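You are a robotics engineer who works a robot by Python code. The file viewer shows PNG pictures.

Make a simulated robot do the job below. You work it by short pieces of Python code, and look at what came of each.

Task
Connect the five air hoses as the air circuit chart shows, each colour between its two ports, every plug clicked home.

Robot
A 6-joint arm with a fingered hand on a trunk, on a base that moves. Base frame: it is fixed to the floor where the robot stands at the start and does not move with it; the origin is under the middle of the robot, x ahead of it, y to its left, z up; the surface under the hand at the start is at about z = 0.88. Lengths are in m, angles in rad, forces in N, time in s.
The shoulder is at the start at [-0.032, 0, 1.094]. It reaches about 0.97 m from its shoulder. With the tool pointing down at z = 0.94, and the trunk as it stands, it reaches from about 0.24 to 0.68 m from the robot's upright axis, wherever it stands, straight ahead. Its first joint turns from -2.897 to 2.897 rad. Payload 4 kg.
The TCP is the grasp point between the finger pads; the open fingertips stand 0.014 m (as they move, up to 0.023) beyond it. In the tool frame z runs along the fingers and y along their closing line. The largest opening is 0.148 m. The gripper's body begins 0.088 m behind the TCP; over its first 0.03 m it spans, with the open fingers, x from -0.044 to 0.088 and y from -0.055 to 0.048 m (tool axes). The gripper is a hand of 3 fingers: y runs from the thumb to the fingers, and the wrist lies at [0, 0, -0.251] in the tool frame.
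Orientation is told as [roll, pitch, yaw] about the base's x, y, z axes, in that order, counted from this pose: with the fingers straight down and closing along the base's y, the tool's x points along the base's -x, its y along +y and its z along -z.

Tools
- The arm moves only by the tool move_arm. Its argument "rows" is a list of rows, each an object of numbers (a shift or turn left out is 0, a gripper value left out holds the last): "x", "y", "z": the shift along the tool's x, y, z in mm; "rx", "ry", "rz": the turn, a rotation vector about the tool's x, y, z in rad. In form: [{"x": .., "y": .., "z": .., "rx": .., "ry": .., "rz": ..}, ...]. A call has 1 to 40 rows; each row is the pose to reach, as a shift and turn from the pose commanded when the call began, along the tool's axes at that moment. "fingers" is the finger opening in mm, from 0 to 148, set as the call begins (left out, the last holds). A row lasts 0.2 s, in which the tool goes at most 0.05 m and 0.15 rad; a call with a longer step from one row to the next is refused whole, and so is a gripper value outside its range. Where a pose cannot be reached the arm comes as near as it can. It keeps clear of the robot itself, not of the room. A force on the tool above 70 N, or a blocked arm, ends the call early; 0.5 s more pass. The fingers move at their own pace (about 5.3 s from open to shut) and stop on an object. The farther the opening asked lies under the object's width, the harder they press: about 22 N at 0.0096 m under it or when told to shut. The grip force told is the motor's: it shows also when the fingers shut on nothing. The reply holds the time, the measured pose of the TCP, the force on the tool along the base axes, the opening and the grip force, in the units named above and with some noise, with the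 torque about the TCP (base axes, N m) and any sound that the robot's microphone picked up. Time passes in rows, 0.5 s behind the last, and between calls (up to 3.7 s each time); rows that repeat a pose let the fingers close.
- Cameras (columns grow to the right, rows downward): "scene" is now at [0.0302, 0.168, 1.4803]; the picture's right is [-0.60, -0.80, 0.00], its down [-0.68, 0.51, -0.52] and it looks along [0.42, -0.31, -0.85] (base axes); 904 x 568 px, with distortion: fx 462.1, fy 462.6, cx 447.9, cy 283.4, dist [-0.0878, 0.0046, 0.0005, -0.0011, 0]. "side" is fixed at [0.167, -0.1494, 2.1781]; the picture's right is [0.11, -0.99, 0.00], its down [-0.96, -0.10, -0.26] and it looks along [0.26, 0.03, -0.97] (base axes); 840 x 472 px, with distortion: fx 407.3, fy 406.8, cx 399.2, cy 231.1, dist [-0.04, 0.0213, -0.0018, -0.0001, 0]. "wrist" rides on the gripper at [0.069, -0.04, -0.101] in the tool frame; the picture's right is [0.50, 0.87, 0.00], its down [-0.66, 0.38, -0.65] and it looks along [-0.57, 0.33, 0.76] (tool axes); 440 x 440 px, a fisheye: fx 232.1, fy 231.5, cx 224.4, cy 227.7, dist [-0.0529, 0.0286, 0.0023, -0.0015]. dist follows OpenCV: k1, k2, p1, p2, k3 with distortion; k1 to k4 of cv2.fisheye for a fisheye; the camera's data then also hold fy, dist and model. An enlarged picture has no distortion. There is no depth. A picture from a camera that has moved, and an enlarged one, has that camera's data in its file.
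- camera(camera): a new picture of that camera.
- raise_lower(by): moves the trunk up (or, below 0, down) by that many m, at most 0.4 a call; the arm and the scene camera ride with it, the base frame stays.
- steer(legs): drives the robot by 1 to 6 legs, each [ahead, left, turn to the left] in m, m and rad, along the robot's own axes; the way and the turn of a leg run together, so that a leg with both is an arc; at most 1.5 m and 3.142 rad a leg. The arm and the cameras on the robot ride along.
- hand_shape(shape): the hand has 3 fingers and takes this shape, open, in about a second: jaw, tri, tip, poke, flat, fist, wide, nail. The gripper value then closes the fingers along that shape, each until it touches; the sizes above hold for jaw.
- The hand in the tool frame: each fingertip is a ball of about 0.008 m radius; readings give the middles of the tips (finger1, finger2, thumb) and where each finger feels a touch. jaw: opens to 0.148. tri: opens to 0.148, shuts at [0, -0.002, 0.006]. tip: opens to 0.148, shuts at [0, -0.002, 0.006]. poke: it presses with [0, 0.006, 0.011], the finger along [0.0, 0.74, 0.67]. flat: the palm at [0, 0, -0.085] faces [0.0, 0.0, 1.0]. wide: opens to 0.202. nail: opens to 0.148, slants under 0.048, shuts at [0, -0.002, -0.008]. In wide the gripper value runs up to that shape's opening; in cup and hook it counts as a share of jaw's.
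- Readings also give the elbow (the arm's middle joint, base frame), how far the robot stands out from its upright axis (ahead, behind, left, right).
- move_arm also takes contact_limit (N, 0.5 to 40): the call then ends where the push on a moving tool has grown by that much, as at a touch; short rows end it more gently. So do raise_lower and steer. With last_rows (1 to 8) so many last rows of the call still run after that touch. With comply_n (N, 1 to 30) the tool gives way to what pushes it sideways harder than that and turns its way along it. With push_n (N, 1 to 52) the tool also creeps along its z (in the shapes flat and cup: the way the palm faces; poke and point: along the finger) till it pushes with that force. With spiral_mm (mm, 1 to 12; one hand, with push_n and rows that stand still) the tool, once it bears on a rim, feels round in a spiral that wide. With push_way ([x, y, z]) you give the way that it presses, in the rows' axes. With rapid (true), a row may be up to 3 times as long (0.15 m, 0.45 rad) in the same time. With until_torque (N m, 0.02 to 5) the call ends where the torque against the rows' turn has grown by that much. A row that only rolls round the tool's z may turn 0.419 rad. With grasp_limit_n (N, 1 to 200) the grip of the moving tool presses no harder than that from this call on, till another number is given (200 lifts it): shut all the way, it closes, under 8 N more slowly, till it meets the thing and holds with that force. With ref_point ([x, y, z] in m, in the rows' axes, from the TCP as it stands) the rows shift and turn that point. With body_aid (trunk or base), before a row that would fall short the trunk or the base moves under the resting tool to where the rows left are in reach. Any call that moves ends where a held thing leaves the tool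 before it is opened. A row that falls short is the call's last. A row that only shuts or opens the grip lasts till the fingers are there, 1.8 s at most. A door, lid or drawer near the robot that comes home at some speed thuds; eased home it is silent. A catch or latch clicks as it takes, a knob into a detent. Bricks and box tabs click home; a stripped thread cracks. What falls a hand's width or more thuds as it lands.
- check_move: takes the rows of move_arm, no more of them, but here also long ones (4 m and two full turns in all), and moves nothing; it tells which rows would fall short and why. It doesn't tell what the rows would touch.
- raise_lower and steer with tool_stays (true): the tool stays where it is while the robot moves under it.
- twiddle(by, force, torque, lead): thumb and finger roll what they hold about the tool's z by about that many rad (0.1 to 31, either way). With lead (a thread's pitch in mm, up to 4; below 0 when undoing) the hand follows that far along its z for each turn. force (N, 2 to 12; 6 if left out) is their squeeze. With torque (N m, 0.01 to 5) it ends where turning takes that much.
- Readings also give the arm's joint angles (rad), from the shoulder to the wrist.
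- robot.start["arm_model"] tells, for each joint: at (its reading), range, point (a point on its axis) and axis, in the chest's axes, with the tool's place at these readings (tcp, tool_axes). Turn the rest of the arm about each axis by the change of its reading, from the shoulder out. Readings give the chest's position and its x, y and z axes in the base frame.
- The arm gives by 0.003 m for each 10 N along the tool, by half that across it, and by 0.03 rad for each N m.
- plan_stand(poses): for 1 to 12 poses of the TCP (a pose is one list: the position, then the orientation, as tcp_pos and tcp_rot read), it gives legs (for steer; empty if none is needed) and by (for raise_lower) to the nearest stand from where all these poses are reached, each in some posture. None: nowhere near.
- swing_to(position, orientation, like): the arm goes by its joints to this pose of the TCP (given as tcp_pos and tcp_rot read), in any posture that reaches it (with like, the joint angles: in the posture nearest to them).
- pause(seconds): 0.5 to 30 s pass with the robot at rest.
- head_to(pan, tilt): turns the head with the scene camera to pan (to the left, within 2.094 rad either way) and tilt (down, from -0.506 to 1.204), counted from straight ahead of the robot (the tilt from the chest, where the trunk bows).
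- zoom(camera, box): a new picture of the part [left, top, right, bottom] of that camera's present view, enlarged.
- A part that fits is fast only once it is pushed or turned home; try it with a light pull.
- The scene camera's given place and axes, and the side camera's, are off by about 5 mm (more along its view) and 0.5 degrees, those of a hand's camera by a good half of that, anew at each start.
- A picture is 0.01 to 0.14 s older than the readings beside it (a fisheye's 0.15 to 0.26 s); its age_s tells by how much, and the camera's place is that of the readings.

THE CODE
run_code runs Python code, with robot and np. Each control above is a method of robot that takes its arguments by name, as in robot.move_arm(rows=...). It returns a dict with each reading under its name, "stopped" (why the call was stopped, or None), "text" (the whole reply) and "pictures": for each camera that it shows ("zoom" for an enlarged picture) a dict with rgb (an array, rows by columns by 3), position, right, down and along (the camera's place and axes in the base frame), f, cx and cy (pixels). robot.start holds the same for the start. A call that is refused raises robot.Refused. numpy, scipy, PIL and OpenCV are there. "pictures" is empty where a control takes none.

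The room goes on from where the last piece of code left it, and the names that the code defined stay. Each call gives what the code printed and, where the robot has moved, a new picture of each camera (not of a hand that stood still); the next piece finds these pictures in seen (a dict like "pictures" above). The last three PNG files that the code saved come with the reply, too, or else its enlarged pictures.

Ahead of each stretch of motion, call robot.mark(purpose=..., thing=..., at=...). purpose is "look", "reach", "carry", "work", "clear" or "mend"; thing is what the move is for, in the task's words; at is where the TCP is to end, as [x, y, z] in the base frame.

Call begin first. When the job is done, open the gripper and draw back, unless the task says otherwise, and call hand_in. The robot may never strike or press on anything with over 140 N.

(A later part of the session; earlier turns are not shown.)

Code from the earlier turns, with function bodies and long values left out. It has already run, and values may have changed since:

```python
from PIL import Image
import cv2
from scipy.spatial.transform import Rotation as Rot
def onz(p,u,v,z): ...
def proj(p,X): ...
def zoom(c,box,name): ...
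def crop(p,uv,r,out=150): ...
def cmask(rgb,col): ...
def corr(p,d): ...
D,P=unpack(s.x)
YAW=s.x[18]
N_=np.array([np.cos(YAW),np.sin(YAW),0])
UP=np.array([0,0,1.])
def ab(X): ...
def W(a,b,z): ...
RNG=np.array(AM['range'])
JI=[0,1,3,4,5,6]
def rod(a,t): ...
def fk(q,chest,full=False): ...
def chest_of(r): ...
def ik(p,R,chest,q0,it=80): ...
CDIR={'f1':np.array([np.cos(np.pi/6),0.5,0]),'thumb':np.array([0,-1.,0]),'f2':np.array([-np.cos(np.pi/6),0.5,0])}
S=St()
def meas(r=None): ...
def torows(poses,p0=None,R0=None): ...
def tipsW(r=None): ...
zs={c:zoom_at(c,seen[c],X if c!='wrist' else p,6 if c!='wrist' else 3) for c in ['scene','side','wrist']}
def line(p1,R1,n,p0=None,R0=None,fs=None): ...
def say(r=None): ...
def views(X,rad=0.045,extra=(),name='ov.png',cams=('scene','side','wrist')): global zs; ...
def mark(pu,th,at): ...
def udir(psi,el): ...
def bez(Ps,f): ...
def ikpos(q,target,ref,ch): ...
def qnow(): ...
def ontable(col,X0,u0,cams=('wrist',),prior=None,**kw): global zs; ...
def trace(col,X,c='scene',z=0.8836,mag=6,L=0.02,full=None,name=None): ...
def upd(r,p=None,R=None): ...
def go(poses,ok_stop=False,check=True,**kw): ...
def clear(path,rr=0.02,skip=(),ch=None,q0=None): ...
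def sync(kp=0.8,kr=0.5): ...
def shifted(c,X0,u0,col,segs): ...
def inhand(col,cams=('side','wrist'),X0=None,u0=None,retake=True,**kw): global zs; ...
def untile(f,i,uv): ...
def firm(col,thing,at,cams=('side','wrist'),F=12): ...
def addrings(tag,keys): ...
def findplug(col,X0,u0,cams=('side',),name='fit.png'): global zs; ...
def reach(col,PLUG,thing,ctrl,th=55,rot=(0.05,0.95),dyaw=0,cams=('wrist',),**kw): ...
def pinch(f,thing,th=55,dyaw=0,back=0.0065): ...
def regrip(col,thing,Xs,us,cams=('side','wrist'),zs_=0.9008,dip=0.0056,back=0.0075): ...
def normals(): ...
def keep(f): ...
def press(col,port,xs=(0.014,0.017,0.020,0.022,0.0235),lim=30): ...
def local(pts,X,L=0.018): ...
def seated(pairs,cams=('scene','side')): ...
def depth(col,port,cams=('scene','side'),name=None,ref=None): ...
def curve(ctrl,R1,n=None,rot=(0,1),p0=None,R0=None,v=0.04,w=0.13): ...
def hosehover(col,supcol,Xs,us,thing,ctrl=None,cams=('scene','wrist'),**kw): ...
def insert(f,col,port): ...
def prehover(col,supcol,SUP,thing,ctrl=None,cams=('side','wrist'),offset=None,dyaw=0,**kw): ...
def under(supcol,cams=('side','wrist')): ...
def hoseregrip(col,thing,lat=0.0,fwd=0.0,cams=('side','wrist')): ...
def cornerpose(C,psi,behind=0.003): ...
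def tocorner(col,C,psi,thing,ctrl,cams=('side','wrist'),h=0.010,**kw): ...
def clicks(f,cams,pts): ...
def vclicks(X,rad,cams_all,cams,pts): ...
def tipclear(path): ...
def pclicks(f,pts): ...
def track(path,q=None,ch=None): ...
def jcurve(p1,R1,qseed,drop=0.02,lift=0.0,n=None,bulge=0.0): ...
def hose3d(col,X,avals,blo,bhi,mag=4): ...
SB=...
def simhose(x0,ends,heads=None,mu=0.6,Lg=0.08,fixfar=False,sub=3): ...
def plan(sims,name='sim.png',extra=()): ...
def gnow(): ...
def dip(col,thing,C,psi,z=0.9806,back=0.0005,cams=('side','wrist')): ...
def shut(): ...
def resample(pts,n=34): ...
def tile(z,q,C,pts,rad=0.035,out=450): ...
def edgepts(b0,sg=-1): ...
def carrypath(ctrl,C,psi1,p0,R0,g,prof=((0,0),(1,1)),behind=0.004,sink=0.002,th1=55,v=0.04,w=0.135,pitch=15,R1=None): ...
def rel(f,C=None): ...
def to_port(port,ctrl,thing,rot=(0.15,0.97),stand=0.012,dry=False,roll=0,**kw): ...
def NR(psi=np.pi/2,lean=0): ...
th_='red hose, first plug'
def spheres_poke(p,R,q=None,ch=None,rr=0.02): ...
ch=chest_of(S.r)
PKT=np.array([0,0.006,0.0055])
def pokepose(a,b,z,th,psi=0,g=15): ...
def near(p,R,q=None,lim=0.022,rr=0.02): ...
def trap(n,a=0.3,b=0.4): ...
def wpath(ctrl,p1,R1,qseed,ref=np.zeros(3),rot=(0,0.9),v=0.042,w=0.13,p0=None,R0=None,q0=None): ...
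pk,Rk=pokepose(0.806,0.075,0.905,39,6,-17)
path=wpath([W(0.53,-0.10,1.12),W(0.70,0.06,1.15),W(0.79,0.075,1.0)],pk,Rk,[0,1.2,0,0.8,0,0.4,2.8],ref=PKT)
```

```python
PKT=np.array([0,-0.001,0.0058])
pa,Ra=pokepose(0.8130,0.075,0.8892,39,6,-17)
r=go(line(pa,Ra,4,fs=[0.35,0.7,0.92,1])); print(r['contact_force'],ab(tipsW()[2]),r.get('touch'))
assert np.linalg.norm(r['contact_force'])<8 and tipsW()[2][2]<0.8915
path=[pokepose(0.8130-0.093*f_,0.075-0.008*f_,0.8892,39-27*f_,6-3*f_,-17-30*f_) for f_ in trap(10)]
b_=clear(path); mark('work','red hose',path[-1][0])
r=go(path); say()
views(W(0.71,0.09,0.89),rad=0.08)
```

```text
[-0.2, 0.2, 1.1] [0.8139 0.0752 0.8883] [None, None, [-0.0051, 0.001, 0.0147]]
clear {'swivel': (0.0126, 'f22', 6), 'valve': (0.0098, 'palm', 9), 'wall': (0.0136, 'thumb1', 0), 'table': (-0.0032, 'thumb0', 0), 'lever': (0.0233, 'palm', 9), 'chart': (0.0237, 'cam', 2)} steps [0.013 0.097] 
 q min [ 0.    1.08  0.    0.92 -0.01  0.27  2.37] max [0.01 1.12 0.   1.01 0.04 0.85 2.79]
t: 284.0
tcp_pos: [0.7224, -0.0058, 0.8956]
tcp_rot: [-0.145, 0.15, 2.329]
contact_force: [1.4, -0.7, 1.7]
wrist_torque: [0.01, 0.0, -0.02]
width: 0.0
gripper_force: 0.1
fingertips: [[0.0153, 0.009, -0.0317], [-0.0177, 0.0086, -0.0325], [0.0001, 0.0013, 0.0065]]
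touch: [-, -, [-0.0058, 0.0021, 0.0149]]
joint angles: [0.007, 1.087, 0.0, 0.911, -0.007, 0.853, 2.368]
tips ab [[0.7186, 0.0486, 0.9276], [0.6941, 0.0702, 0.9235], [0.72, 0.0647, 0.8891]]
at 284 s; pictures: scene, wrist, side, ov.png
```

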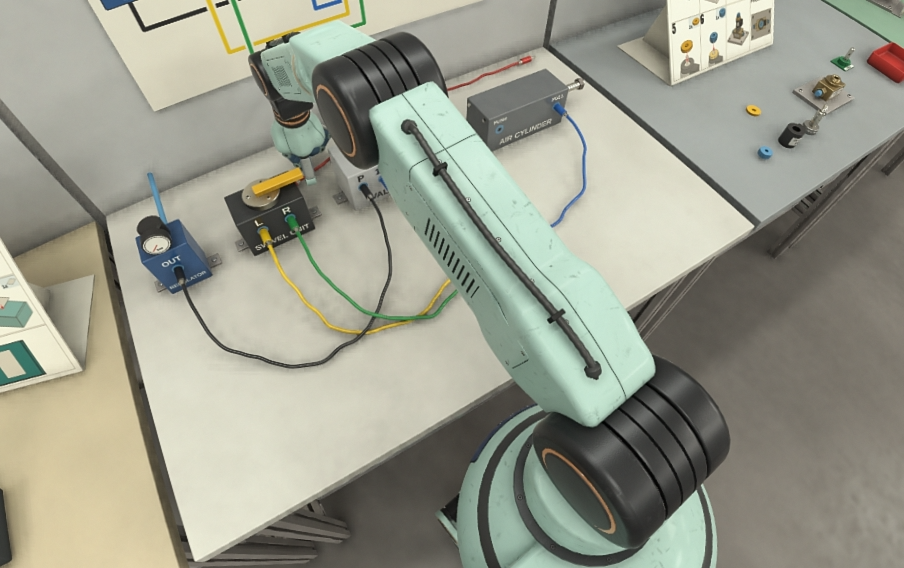

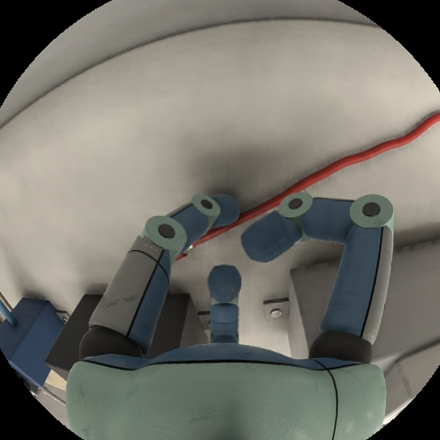

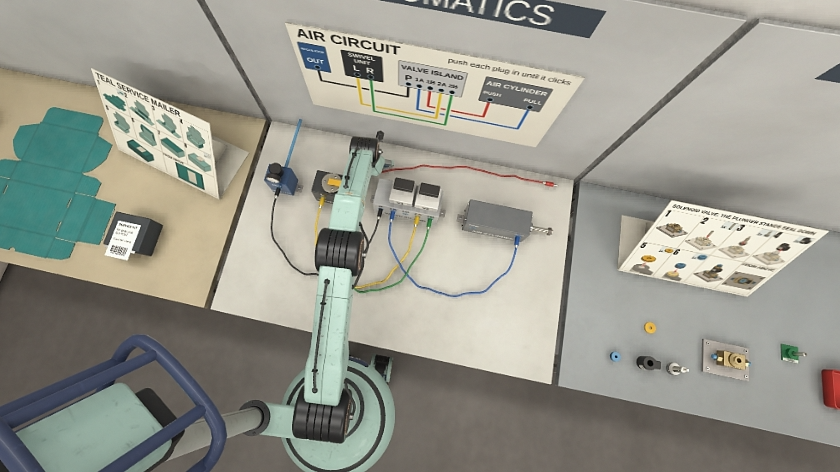

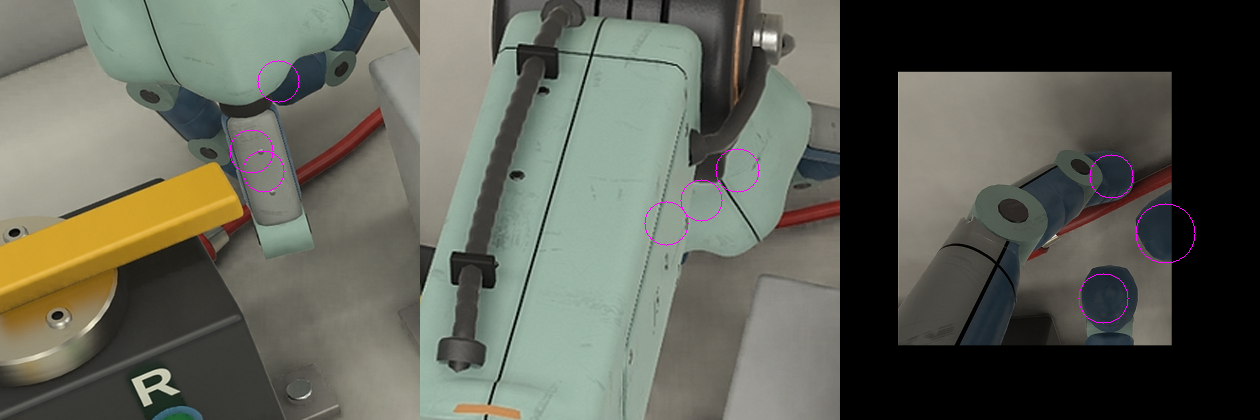

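```python
Xv=W(0.71,0.09,0.89)
def vpt(X,rad,c,i,uv,z_):
    q=corr(zs[c],D[c]); s=q['f']/((X-q['position'])@q['along']); t,M=crop(zs[c],proj(q,X),rad*s,420); w=(np.array([uv[0]-420*i,uv[1]])-M[:,2])/M[0,0]; return onz(q,*w,z_)
print(ab(vpt(Xv,0.08,'scene',0,(226,234),0.8872)),ab(vpt(Xv,0.08,'scene',0,(248,216),0.8868)),ab(vpt(Xv,0.08,'scene',0,(310,170),0.885)))
print(ab(vpt(Xv,0.08,'wrist',2,(1054,237),0.8872)),ab(vpt(Xv,0.08,'wrist',2,(1100,213),0.8868)))
zoom('wrist',[130,190,260,320],'w'); zoom('scene',[230,140,380,234],'s')
```

```text
[0.6981 0.089  0.8872] [0.703  0.0783 0.8868] [0.7153 0.0483 0.885 ]
[0.696  0.0924 0.8872] [0.7042 0.0719 0.8868]
at 284 s; pictures: w.png, s.png
```

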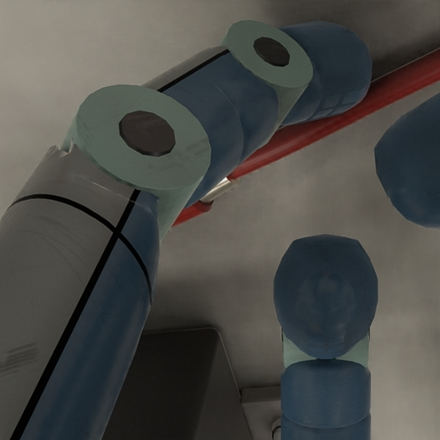

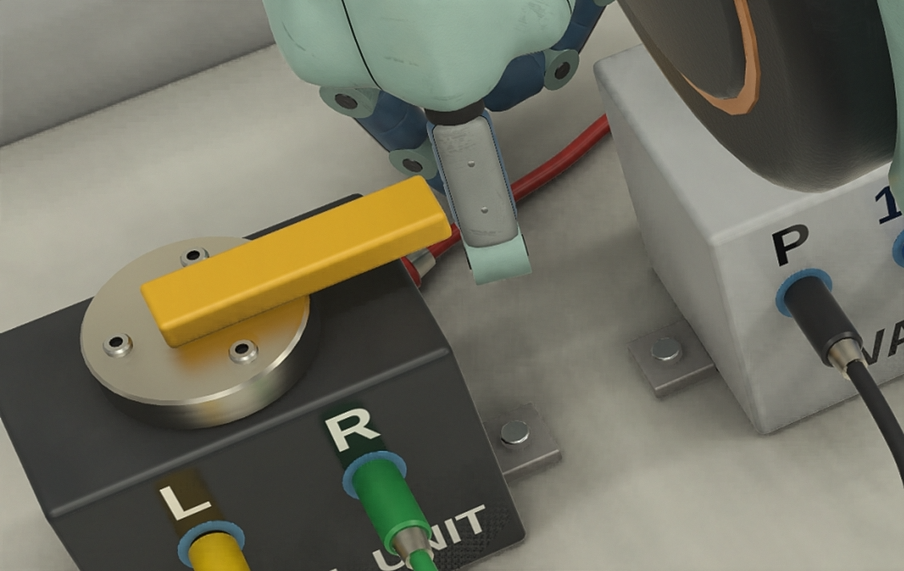

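```python
def NR(psi,lean=0):
    # upright hand, finger2 alone on the robot's side of a plug that heads along psi (base frame)
    u=udir(psi,0); z_=-UP; R=np.array([u,np.cross(z_,u),z_]).T@rod(UP,2*np.pi/3); return rod(u,-np.radians(lean))@R
Rn=NR(YAW+np.radians(113),2); print({k:np.round(np.degrees(np.arctan2(*ab(Rn@c)[1::-1]))) for k,c in CDIR.items()})
pn=W(0.712,0.112,0.985); Rn=NR(YAW+np.radians(113),6)
path=curve([S.p+0.004*N_+0.04*UP,pn-0.02*UP,pn],Rn,rot=(0.15,1)); b_=clear(path)
assert min(v[0] for k,v in b_.items() if k!='table')>0.006
mark('reach',th_,W(0.70,0.115,0.883)); r=go(path)
r=robot.hand_shape(shape='nail'); upd(r,S.p,S.R); say()
RL=ontable('red',W(0.690,0.110,0.8872),udir(YAW+np.radians(114),0),('wrist',))
```

```text
{'f1': np.float64(-37.0), 'thumb': np.float64(83.0), 'f2': np.float64(-157.0)}
clear {'swivel': (0.0051, 'f22', 3), 'valve': (0.014, 'palm', 0), 'wall': (0.0288, 'cam', 3), 'table': (0.0065, 'thumb0', 0), 'lever': (0.0005, 'f22', 4), 'chart': (0.0253, 'cam', 3)} steps [0.02  0.121] 
 q min [-0.05  1.04  0.    0.63 -0.01  0.86  1.83] max [0.   1.09 0.   0.92 0.02 1.24 2.37]
Traceback (most recent call last):
  File "code145", line 7, in <module>
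    assert min(v[0] for k,v in b_.items() if k!='table')>0.006
           ^^^^^^^^^^^^^^^^^^^^^^^^^^^^^^^^^^^^^^^^^^^^^^^^^^^
AssertionError
at 284 s; pictures: none, as the robot has not moved
```

```python
pn=W(0.722,0.106,0.955); Rn=NR(YAW+np.radians(110),6)
path=curve([S.p+0.004*N_+0.03*UP,pn-0.01*UP,pn],Rn,rot=(0.15,1)); b_=clear(path)
assert min(v[0] for k,v in b_.items() if k!='table')>0.008
mark('reach',th_,W(0.70,0.115,0.883)); r=go(path)
r=robot.hand_shape(shape='nail'); upd(r,S.p,S.R); say()
RL=ontable('red',W(0.690,0.110,0.8872),udir(YAW+np.radians(114),0),('wrist',))
```

```text
clear {'swivel': (0.0072, 'f22', 4), 'valve': (0.0137, 'palm', 0), 'wall': (0.0192, 'cam', 5), 'table': (0.0058, 'thumb0', 0), 'lever': (0.0087, 'f22', 3), 'chart': (0.0157, 'cam', 5)} steps [0.016 0.125] 
 q min [-0.04  1.07  0.    0.53 -0.01  0.86  1.88] max [0.   1.18 0.   0.91 0.02 1.25 2.37]
Traceback (most recent call last):
  File "code146", line 3, in <module>
    assert min(v[0] for k,v in b_.items() if k!='table')>0.008
           ^^^^^^^^^^^^^^^^^^^^^^^^^^^^^^^^^^^^^^^^^^^^^^^^^^^
AssertionError
at 284 s; pictures: none, as the robot has not moved
```

```python
mark('reach',th_,W(0.70,0.115,0.883)); r=go(path); print(r['contact_force'])
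r=robot.hand_shape(shape='nail'); upd(r,S.p,S.R); say()
RL=ontable('red',W(0.690,0.110,0.8872),udir(YAW+np.radians(114),0),('wrist',))
```

```text
[0.0, -0.6, 0.0]
t: 286.8
tcp_pos: [0.7312, 0.0332, 0.9543]
tcp_rot: [-0.052, 0.093, 2.864]
contact_force: [0.0, -1.1, 0.1]
wrist_torque: [0.0, -0.06, -0.01]
width: 0.1466
gripper_force: 0.1
fingertips: [[0.0689, 0.0387, 0.0071], [-0.0683, 0.0392, 0.0067], [-0.0002, -0.0803, 0.0065]]
joint angles: [-0.038, 1.19, 0.0, 0.508, 0.019, 1.258, 1.88]
tips ab [[0.7859, 0.0554, 0.9516], [0.6513, 0.0791, 0.9393], [0.7386, 0.1846, 0.952]]
on table [0.6917 0.1111 0.8872] [-0.3394  0.9406 -0.007 ] [0. 0.] [50]
at 287 s; pictures: scene, wrist, side, fit.png
```

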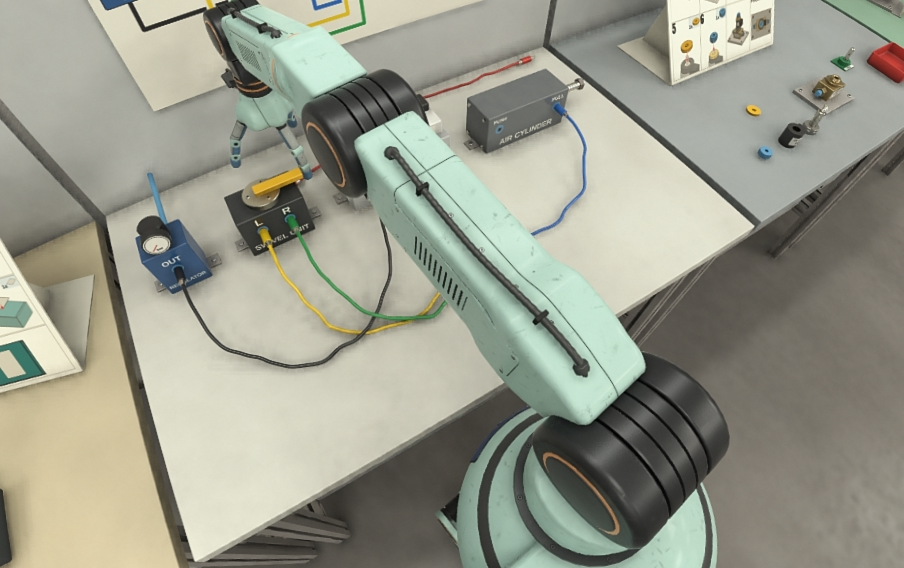

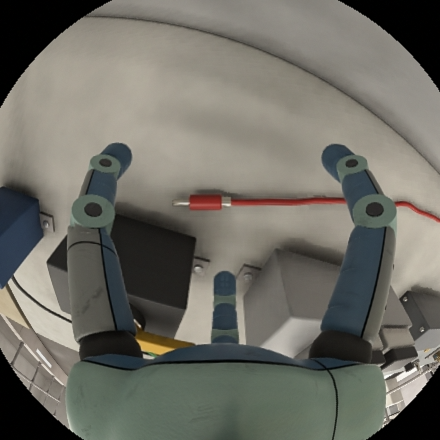

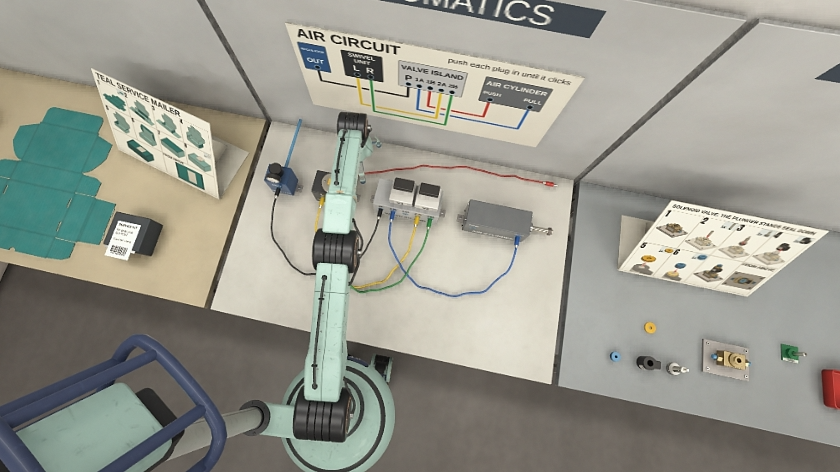

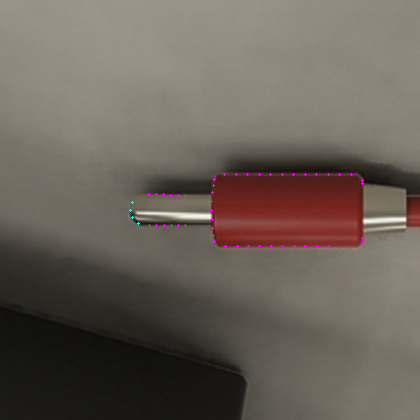

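```python
sync()
psi=np.arctan2(RL['u'][1],RL['u'][0]); Rn=NR(psi+np.radians(5),1.5); rt=np.cross(udir(psi,0),UP)
pn=RL['X']+0.010*rt; pn[2]=0.902
q,e=ik(pn-0.02*UP,Rn,chest_of(S.r),qnow()); print(np.round(q,2),e,ab(pn))
path=line(pn,Rn,20,fs=trap(20,0.5,0.3))
r=go(path,fingers=28); say(); sync()
RL=ontable('red',RL['X'],RL['u'],('wrist',))
zoom('wrist',[120,140,330,350],'w')
```

```text
sync mm [ 2.3 -0.6 -0.7] [-0.001  0.002  0.001]
[-0.06  1.27  0.    0.54  0.    1.22  1.82] 1.9733192373450232e-06 [0.7011 0.1145 0.902 ]
t: 292.9
tcp_pos: [0.709, 0.0445, 0.9009]
tcp_rot: [-0.018, 0.02, 2.949]
contact_force: [0.5, -0.9, -0.1]
wrist_torque: [-0.02, 0.01, 0.0]
width: 0.0288
gripper_force: 0.0
fingertips: [[0.0188, 0.0104, -0.0083], [-0.0186, 0.0108, -0.0078], [-0.0003, -0.0228, -0.0077]]
joint angles: [-0.059, 1.241, 0.0, 0.552, 0.007, 1.246, 1.819]
tips ab [[0.7187, 0.1022, 0.9094], [0.6814, 0.1053, 0.9081], [0.7028, 0.137, 0.909]]
sync mm [ 0.  -0.  -1.1] [ 0.005 -0.003  0.003]
on table [0.693  0.1123 0.887 ] [-0.3382  0.9411  0.0001] [ 0.     -0.0001] [24]
at 293 s; pictures: scene, wrist, side, fit.png, w.png
```

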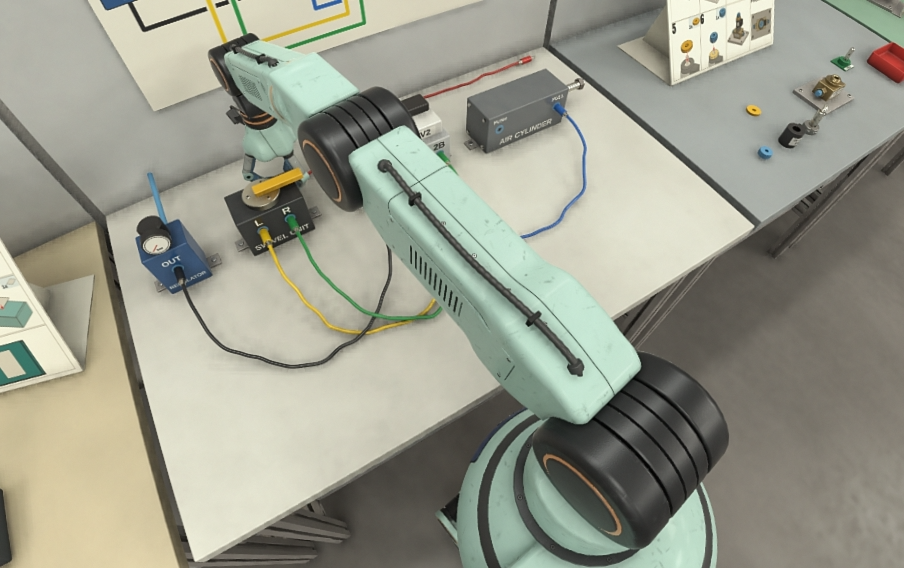

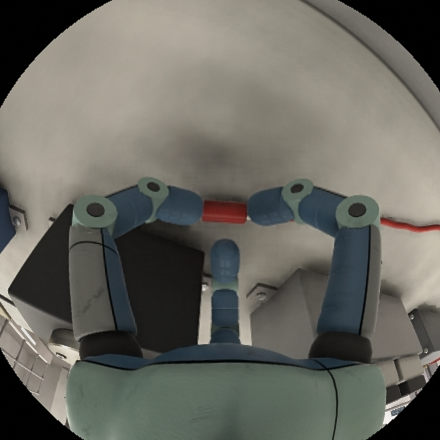

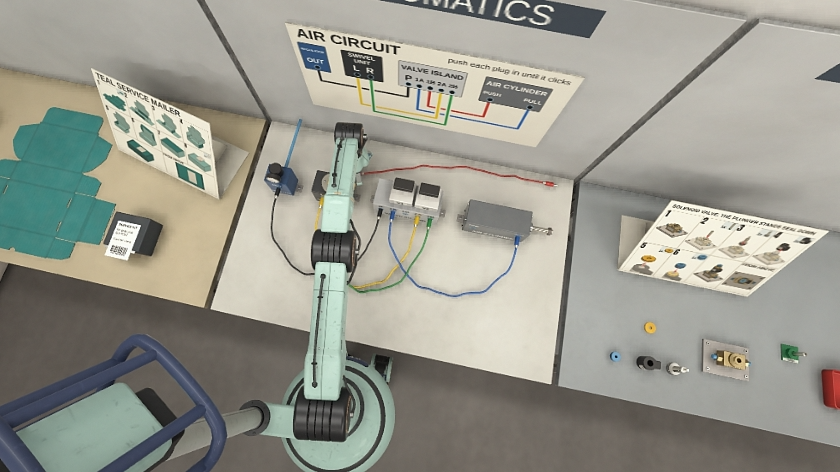

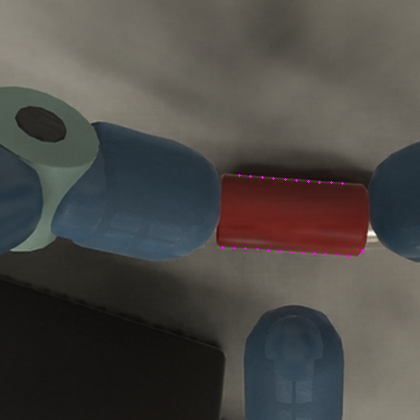

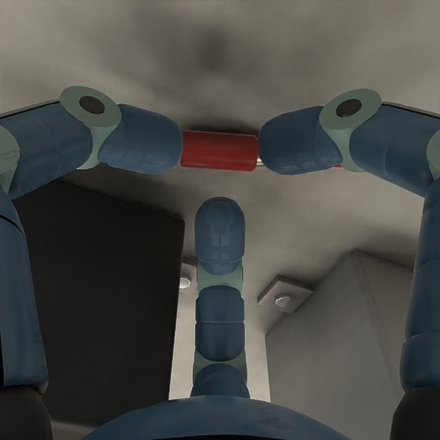

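```python
Xp=W(0.6922,0.1113,0.8872); psi=YAW+np.radians(109.8); rt=np.cross(udir(psi,0),UP)
Rn=NR(psi+np.radians(3),0.8); pn=Xp+0.0085*rt+0.0004*udir(psi,0); pn[2]=0.8785
r=go(line(pn,Rn,5,fs=[0.2,0.45,0.7,0.88,1]),fingers=34,contact_limit=4,ok_stop=True); say()
zoom('wrist',[120,140,330,350],'w')
```

```text
t: 294.3
tcp_pos: [0.7066, 0.0447, 0.88]
tcp_rot: [-0.011, 0.015, 2.923]
contact_force: [-0.3, -0.3, 0.0]
wrist_torque: [0.04, -0.02, 0.0]
width: 0.0328
gripper_force: 0.1
fingertips: [[0.0225, 0.0115, -0.0072], [-0.0211, 0.0121, -0.0081], [0.0007, -0.0249, -0.008]]
joint angles: [-0.059, 1.278, 0.0, 0.538, 0.0, 1.229, 1.848]
tips ab [[0.7196, 0.1002, 0.8874], [0.6762, 0.1048, 0.8876], [0.7022, 0.139, 0.8883]]
at 294 s; pictures: scene, wrist, side, w.png
```

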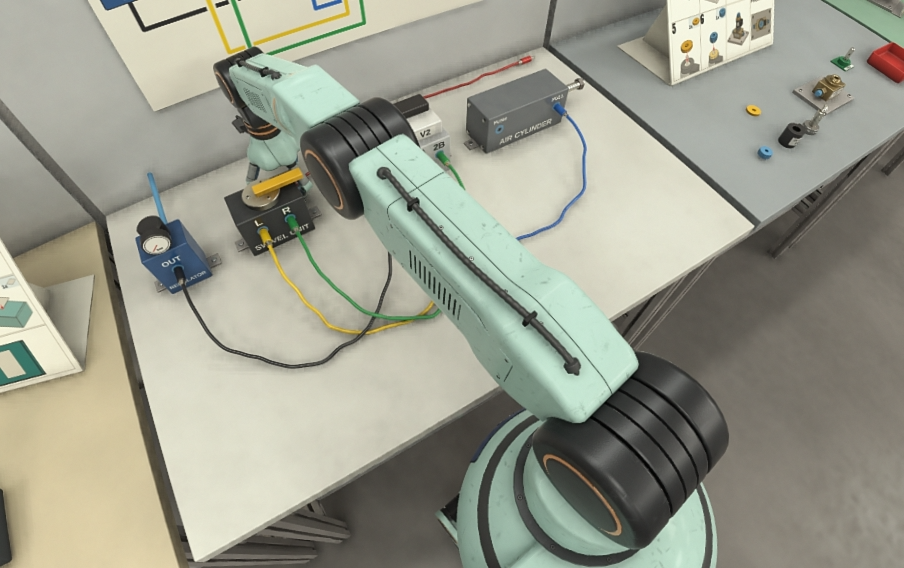

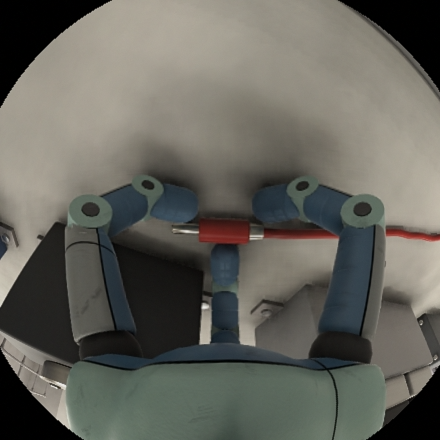

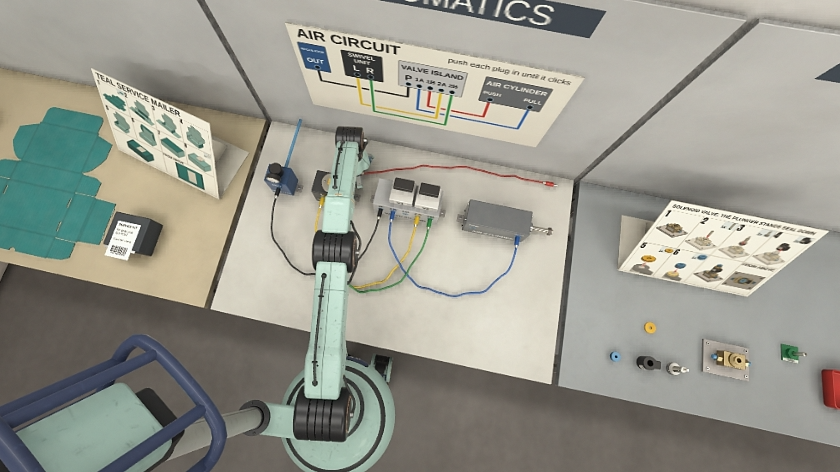

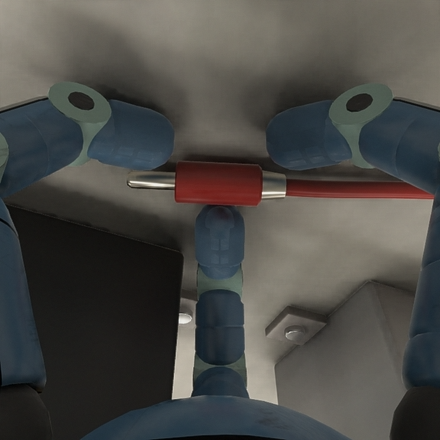

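```python
r=go([(S.p,S.R)]*3,push_n=3,check=False); print(r['contact_force'],ab(meas()[0]),r.get('touch'))
r=go([(S.p,S.R)]*7,push_n=3,fingers=0,grasp_limit_n=6,check=False); say()
assert r['gripper_force']>4
mark('carry',th_,W(0.235,0.22,0.882))
r=go(line(S.p+0.024*UP+0.003*N_,S.R,3,fs=[0.33,0.67,1])); say(); normals()
zoom('wrist',[160,170,290,300],'w')
```

```text
[0.0, 0.1, 2.3] [0.699  0.1151 0.8802] [[0.0149, 0.0149, 0.0005], [-0.0183, 0.0115, -0.0019], None]
t: 297.5
tcp_pos: [0.7067, 0.0442, 0.8795]
tcp_rot: [-0.01, 0.013, 2.923]
contact_force: [-0.8, -0.5, 2.7]
mean force: [-0.68, -0.11, 2.29]
wrist_torque: [0.0, 0.03, 0.01]
width: 0.0198
gripper_force: 6.2
fingertips: [[0.0128, 0.0064, -0.0097], [-0.0152, 0.0092, -0.0097], [0.0007, -0.0181, -0.0087]]
touch: [[0.0085, 0.0093, -0.0085], [-0.0111, 0.0075, -0.0058], [-0.004, -0.0127, -0.0078]]
joint angles: [-0.059, 1.283, 0.0, 0.534, 0.0, 1.23, 1.848]
tips ab [[0.7107, 0.106, 0.8893], [0.6825, 0.1065, 0.8889], [0.7016, 0.1317, 0.8884]]
t: 298.6
tcp_pos: [0.7106, 0.0444, 0.9021]
tcp_rot: [-0.011, 0.015, 2.923]
contact_force: [-0.3, -0.4, 0.3]
wrist_torque: [0.06, -0.02, 0.03]
width: 0.0192
gripper_force: 5.7
fingertips: [[0.0131, 0.0072, -0.0086], [-0.0152, 0.0092, -0.0097], [0.0007, -0.0181, -0.0087]]
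touch: [[0.0077, 0.0097, -0.0074], [-0.01, 0.0058, -0.0078], [-0.0038, -0.0132, -0.0079]]
joint angles: [-0.059, 1.269, 0.0, 0.494, 0.002, 1.281, 1.847]
tips ab [[0.7147, 0.1057, 0.9108], [0.6864, 0.1071, 0.9115], [0.7054, 0.1323, 0.911]]
contact elevations [-12, -16, -8] AB dist 0.0316 C r 0.0149
at 299 s; pictures: scene, wrist, side, w.png
```

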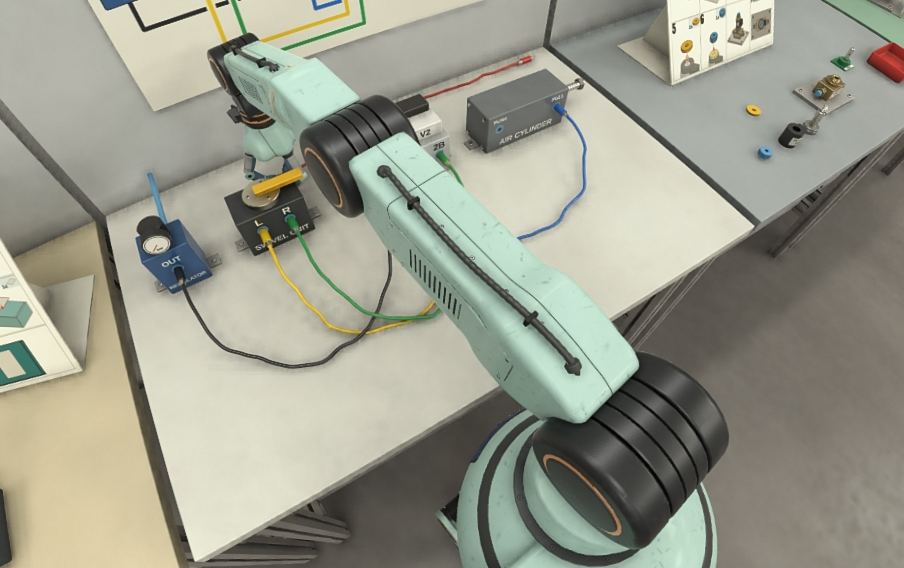

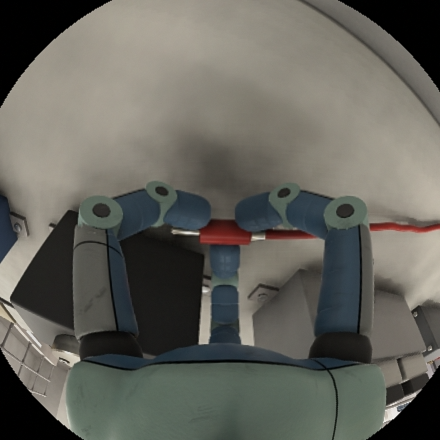

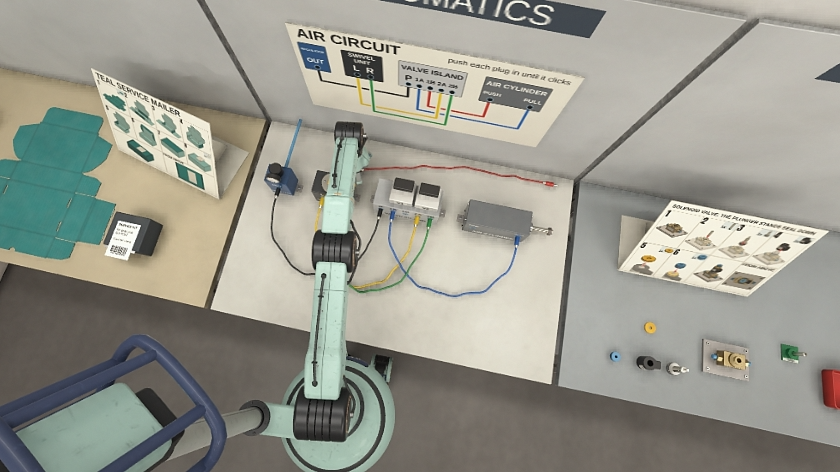

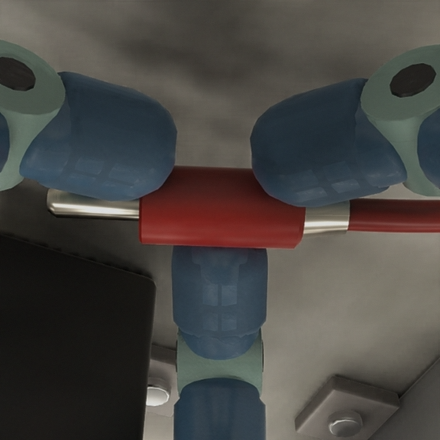

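```python
def redc():
    z=robot.zoom(camera='wrist',box=[185,195,265,275])['pictures']['zoom']; m=cmask(z['rgb'],'red').astype(float); c=m[:,190:250]; vv=np.arange(m.shape[0])[:,None]
    return round(float((c*vv).sum()/c.sum()),2),round(float(c.sum()/60),2)
a0=redc(); r=robot.pause(seconds=3); upd(r,S.p,S.R); print(a0,redc()); say()
```

```text
(202.05, 134.2) (200.22, 133.67)
t: 301.6
tcp_pos: [0.7106, 0.0444, 0.9019]
tcp_rot: [-0.011, 0.015, 2.923]
contact_force: [0.6, 0.4, 0.1]
mean force: [-0.1, 0.04, -0.28]
wrist_torque: [-0.01, 0.03, -0.03]
width: 0.0192
gripper_force: 6.1
fingertips: [[0.0129, 0.0088, -0.0091], [-0.0154, 0.0083, -0.0086], [0.0007, -0.0181, -0.0087]]
touch: [[0.0084, 0.0095, -0.0078], [-0.01, 0.0063, -0.0081], [-0.0044, -0.0131, -0.0075]]
joint angles: [-0.059, 1.269, 0.0, 0.494, 0.002, 1.281, 1.847]
tips ab [[0.7143, 0.1041, 0.9111], [0.6863, 0.108, 0.9102], [0.7054, 0.1323, 0.9108]]
at 302 s; pictures: scene, wrist, side, 1098_zoom.png, 1100_zoom.png
```

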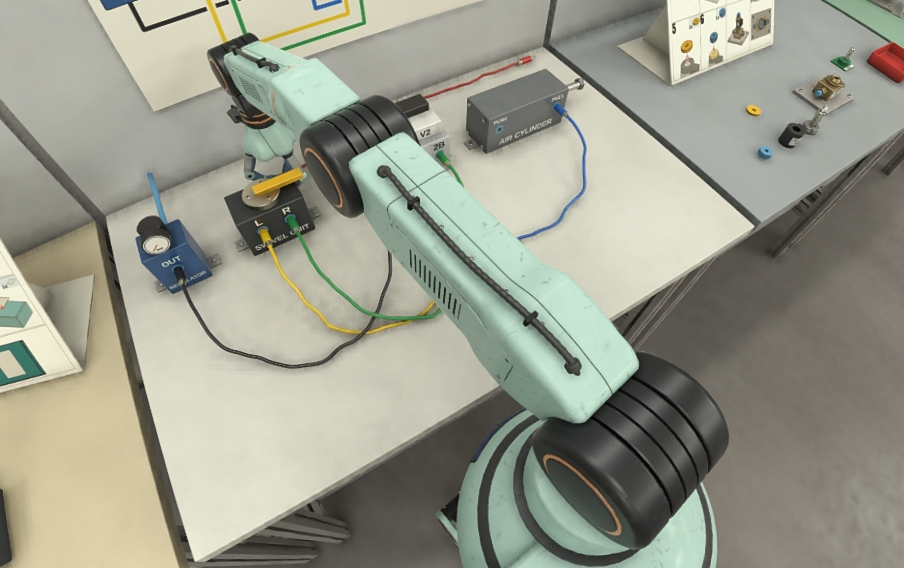

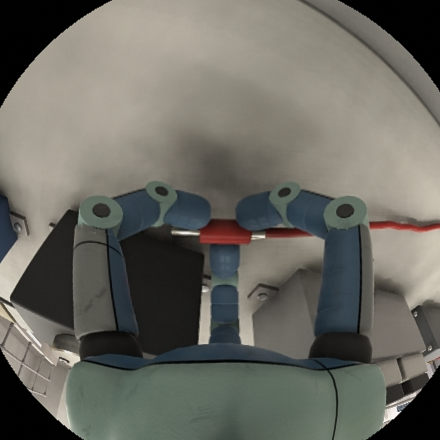

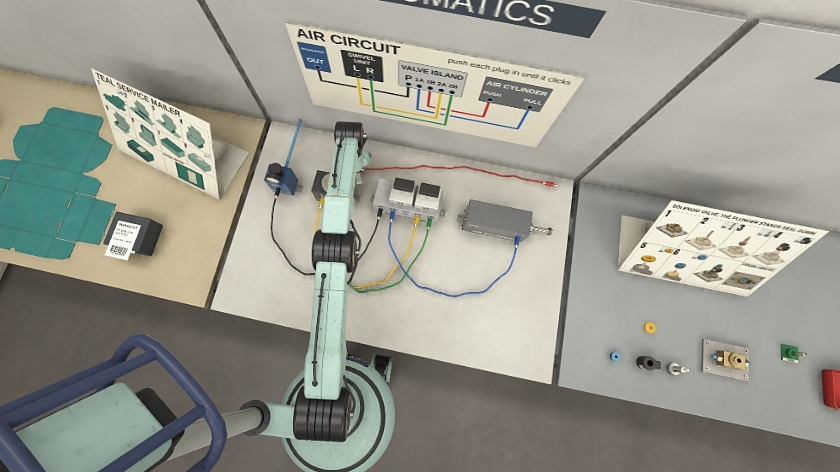

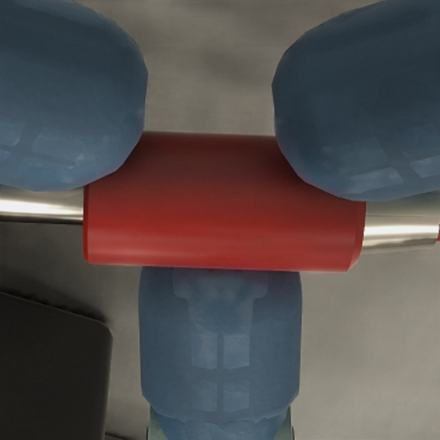

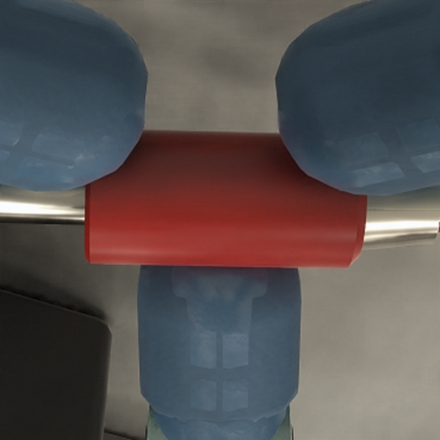

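```python
from scipy.interpolate import CubicSpline
fl=robot.camera(camera='side')['pictures']['side']
pts=np.vstack([np.array([ab(x) for x in trace('red',W(0.78,b,0.8836),'side',full=fl)]) for b in (-0.1,-0.4)]); pts=pts[(pts[:,0]>0.69)&(pts[:,0]<0.83)]
hp=[[float(pts[abs(pts[:,1]-b)<0.02,0].mean()),b,0.8835] for b in (0.0,-0.08,-0.16,-0.24,-0.32,-0.40,-0.48)]; hp[0][2]=0.892; print(np.round(hp,3))
x0=resample([[0.700,0.113,0.909]]+hp+[[0.798,-0.5345,0.8835]])
def spline(wps,fs):
    wps=np.array(wps,float); s=np.r_[0,np.cumsum(np.linalg.norm(np.diff(wps,axis=0),axis=1))]; y=CubicSpline(s,wps,bc_type='natural')(np.linspace(0,s[-1],600)); s=np.r_[0,np.cumsum(np.linalg.norm(np.diff(y,axis=0),axis=1))]
    return np.array([np.interp(np.array(fs)*s[-1],s,y[:,k]) for k in range(3)]).T
up_w=[(0.700,0.113,0.909),(0.70,0.085,1.02),(0.645,-0.09,1.21),(0.50,-0.205,1.36),(0.27,-0.25,1.42)]
dn_w=[up_w[-1],(0.215,-0.30,1.30),(0.215,-0.42,1.15),(0.29,-0.505,1.01),(0.39,-0.53,0.90)]
ends=np.vstack([spline(up_w,np.linspace(0,1,31)[1:]),spline(dn_w,np.linspace(0,1,25)[1:])])
def plan(sims,name='sim.png',extra=()):
    im=np.full((800,1900,3),255,np.uint8); tp=lambda X:(int((0.5-X[1])*1000),int((0.9-X[0])*1000)); sp=lambda X:(int(1050+X[0]*1000),int((1.6-X[2])*1000))
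    for lo,hi in SB[:6]: cv2.rectangle(im,tp(lo),tp(hi),(120,120,120),1); cv2.rectangle(im,sp(lo),sp(hi),(120,120,120),1)
    cv2.rectangle(im,tp((0.16,-0.61)),tp((0.8335,0.46)),(0,0,0),1)
    for X,c in extra: cv2.circle(im,tp(X),2,c,-1)
    for k,x in enumerate(sims):
        c=int(255*k/max(1,len(sims)-1))
        for a,b in zip(x[:-1],x[1:]): cv2.line(im,tp(a),tp(b),(c,120,255-c),3 if a[2]>0.89 else 1); cv2.line(im,sp(a),sp(b),(c,120,255-c),1)
        cv2.circle(im,tp(x[-1]),5,(c,120,255-c),-1)
    Image.fromarray(im).resize((1330,560)).save(name)
others=[(ab(x),c) for col,c in (('blue',(0,0,160)),('green',(0,160,0))) for x in trace(col,W(0.42,-0.2,0.89),'side',z=0.895,mag=3,full=fl)[::25]]
for Lg,mu in ((0.11,0.4),(0.08,0.9),(0.09,0.6)):
    sims=simhose(x0,ends,mu=mu,Lg=Lg,sub=5); print(Lg,mu,'F top',np.round(sims[29][-1],3),'F end',np.round(sims[-1][-1],3),'F zmax',round(max(x[-1,2] for x in sims),3),'min a',round(sims[-1][:,0].min(),3))
plan(sims[2::3],extra=others)
```

```text
[[ 0.743  0.     0.892]
 [ 0.764 -0.08   0.884]
 [ 0.78  -0.16   0.884]
 [ 0.798 -0.24   0.884]
 [ 0.798 -0.32   0.884]
 [ 0.8   -0.4    0.884]
 [ 0.799 -0.48   0.884]]
length 0.6638789085279418
0.11 0.4 F top [ 0.694 -0.35   0.91 ] F end [ 0.708 -0.358  0.931] F zmax 0.934 min a 0.309
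0.08 0.9 F top [ 0.686 -0.37   0.909] F end [ 0.691 -0.36   0.909] F zmax 0.913 min a 0.274
0.09 0.6 F top [ 0.689 -0.362  0.908] F end [ 0.699 -0.348  0.916] F zmax 0.919 min a 0.276
at 302 s; pictures: sim.png
```

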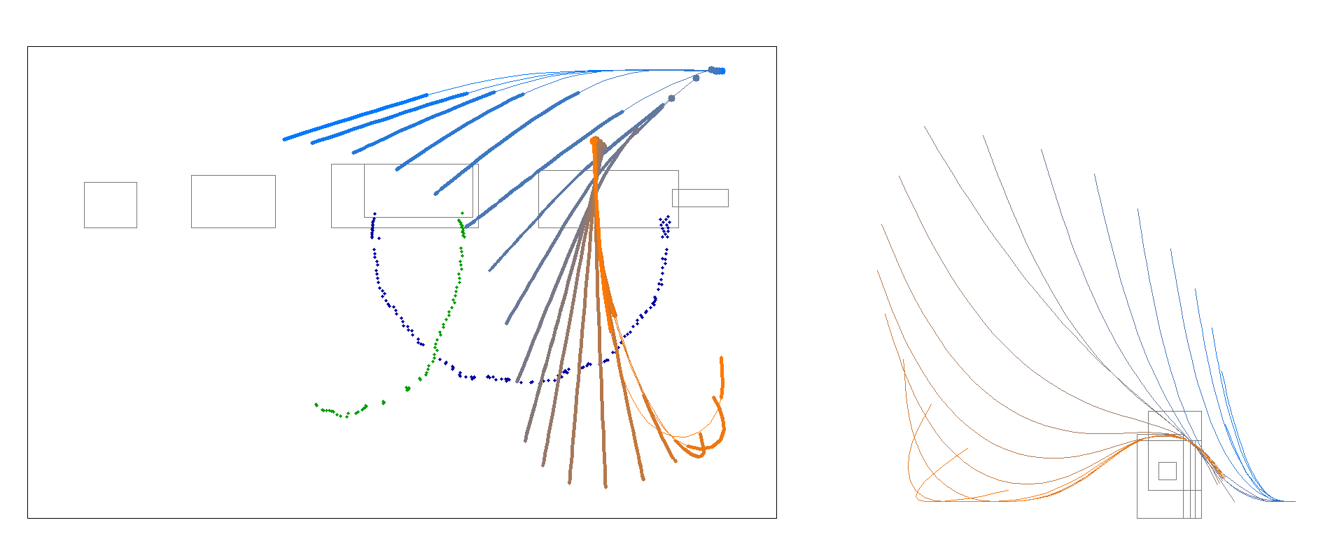

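```python
from scipy.optimize import least_squares
from scipy.sparse import lil_matrix
sync(); p,R=meas()
S.Xh=np.array([-0.0032,0.0012,-0.0072]); S.uh=np.array([-0.5,-0.866,0.]); print(ab(p+R@S.Xh),ab(R@S.uh))
def optpath(Xs,Us,q0,qend=None,Rend=None,wa=1.0,ws=12,wd=2.0,qmid=None,q4min=0.55):
    ch=chest_of(S.r); n=len(Xs); lo=RNG[:,0]+0.15; hi=RNG[:,1]-0.15; lo[3]=q4min; hi[3]=2.5
    init=[]; q=q0.copy()
    for i in range(n):
        f=(i+1)/n; q[4:]=q0[4:]+(np.array(qend)-q0[4:])*f+(0 if qmid is None else np.array(qmid)*np.sin(np.pi*f)); q=ikpos(q,Xs[i],S.Xh,ch)
        if not 0.3<q[3]<2.9: q=np.r_[init[-1][:4] if init else q0[:4],q[4:]]
        init.append(q.copy())
    def full(v): Q=np.zeros((n,7)); Q[:,JI]=v.reshape(n,6); return Q
    def res_(v):
        Q=full(v); Qe=np.vstack([q0,q0,Q,Q[-1]]); out=[]
        for i in range(n):
            p,R=fk(Q[i],ch); e=(p+R@S.Xh-Xs[i])*150; al=wa*(R@S.uh-Us[i])
            if Rend is not None and i==n-1: al=40*Rot.from_matrix(R@Rend.T).as_rotvec()
            out.append(np.r_[e,al,10*(np.maximum(0,lo-Q[i])+np.maximum(0,Q[i]-hi))[JI],ws*(Qe[i]-2*Qe[i+1]+Qe[i+2])[4:],wd*(Qe[i+2]-Qe[i+1])[4:]*(6 if i==n-1 else 1)])
        return np.concatenate(out)
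    Sp=lil_matrix((18*n,6*n),dtype=int)
    for i in range(n): Sp[18*i:18*i+18,6*max(0,i-2):6*i+6]=1
    s=least_squares(res_,np.array(init)[:,JI].ravel(),jac_sparsity=Sp,max_nfev=150,tr_options={'atol':1e-9,'btol':1e-9}); Q=full(s.x); path=[fk(q,ch) for q in Q]
    print('misalign',[round(float(np.degrees(np.arccos(np.clip(R@S.uh@u,-1,1))))) for (p,R),u in zip(path,Us)],'pos err',round(max(np.linalg.norm(p+R@S.Xh-X) for (p,R),X in zip(path,Xs)),4))
    return path,Q
def tang(x): d=x[0]-x[2]; return W(*(d/np.linalg.norm(d)))
st=ab(S.p+S.R@S.Xh); x0[0]=st
e1=spline([st,(0.70,0.085,1.02),(0.70,-0.10,1.25),(0.71,-0.33,1.46),(0.70,-0.385,1.585)],trap(36,0.25,0.5))
e2=spline([e1[-1],(0.665,-0.365,1.675),(0.57,-0.345,1.70),(0.49,-0.34,1.66),(0.475,-0.34,1.60)],trap(16,0.5,0.5))
e3=spline([e2[-1],(0.44,-0.29,1.52),(0.33,-0.13,1.40),(0.255,0.07,1.20),(0.235,0.24,0.99),(0.235,0.275,0.90)],trap(36,0.25,0.4))
sims=simhose(x0,np.vstack([e1,e2,e3]),mu=0.6,Lg=0.09,sub=5); plan(sims[3::4],extra=others); print(np.round([sims[k][-1] for k in (25,30,35,43,51,60,-1)],3))
path1,Q1=optpath([W(*e) for e in e1],[tang(x) for x in sims[:36]],qnow(),qend=[-0.8,0.3,1.3],qmid=[-0.6,0.2,0.6]); print(np.round(Q1[3::4],2)); b_=clear(path1)
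print(robot.check_move(rows=torows(path1))['text'])
```

```text
sync mm [ 0.9  0.6 -1.6] [ 0.001  0.002 -0.   ]
[0.6993 0.1136 0.909 ] [-0.3933  0.9194  0.002 ]
[[ 0.801 -0.519  0.883]
 [ 0.703 -0.378  0.893]
 [ 0.7   -0.385  0.912]
 [ 0.594 -0.348  1.028]
 [ 0.475 -0.34   0.927]
 [ 0.457 -0.314  0.883]
 [ 0.464 -0.326  0.883]]
misalign [16, 15, 14, 13, 11, 10, 8, 8, 7, 7, 7, 7, 6, 6, 6, 6, 6, 5, 5, 4, 4, 3, 2, 2, 2, 2, 2, 3, 4, 6, 8, 8, 8, 8, 8, 8] pos err 0.0008
[[0.05 1.2  0.   0.57 0.32 1.28 1.77]
 [0.23 1.08 0.   0.68 0.78 1.4  1.67]
 [0.43 0.94 0.   0.85 1.18 1.48 1.64]
 [0.61 0.83 0.   0.96 1.46 1.45 1.71]
 [0.74 0.77 0.   0.92 1.6  1.3  1.86]
 [0.82 0.75 0.   0.75 1.62 1.08 2.04]
 [0.83 0.72 0.   0.61 1.58 0.87 2.2 ]
 [0.82 0.69 0.   0.55 1.52 0.7  2.31]
 [0.81 0.67 0.   0.56 1.49 0.64 2.36]]
clear {'swivel': (0.0066, 'f23', 0), 'wall': (0.0252, 'cam', 4), 'table': (0.0093, 'thumb0', 0), 'lever': (0.0048, 'f22', 3), 'chart': (0.0217, 'cam', 4)} steps [0.037 0.12 ] 
 q min [-0.05  0.67  0.    0.52  0.05  0.64  1.64] max [0.83 1.25 0.   0.97 1.63 1.48 2.36]
every row is in reach
fingertips at the last pose, as now bent (base frame): [[0.657, -0.461, 1.572], [0.66, -0.437, 1.585], [0.653, -0.462, 1.601]]
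at 302 s; pictures: scene, wrist, side, sim.png
```

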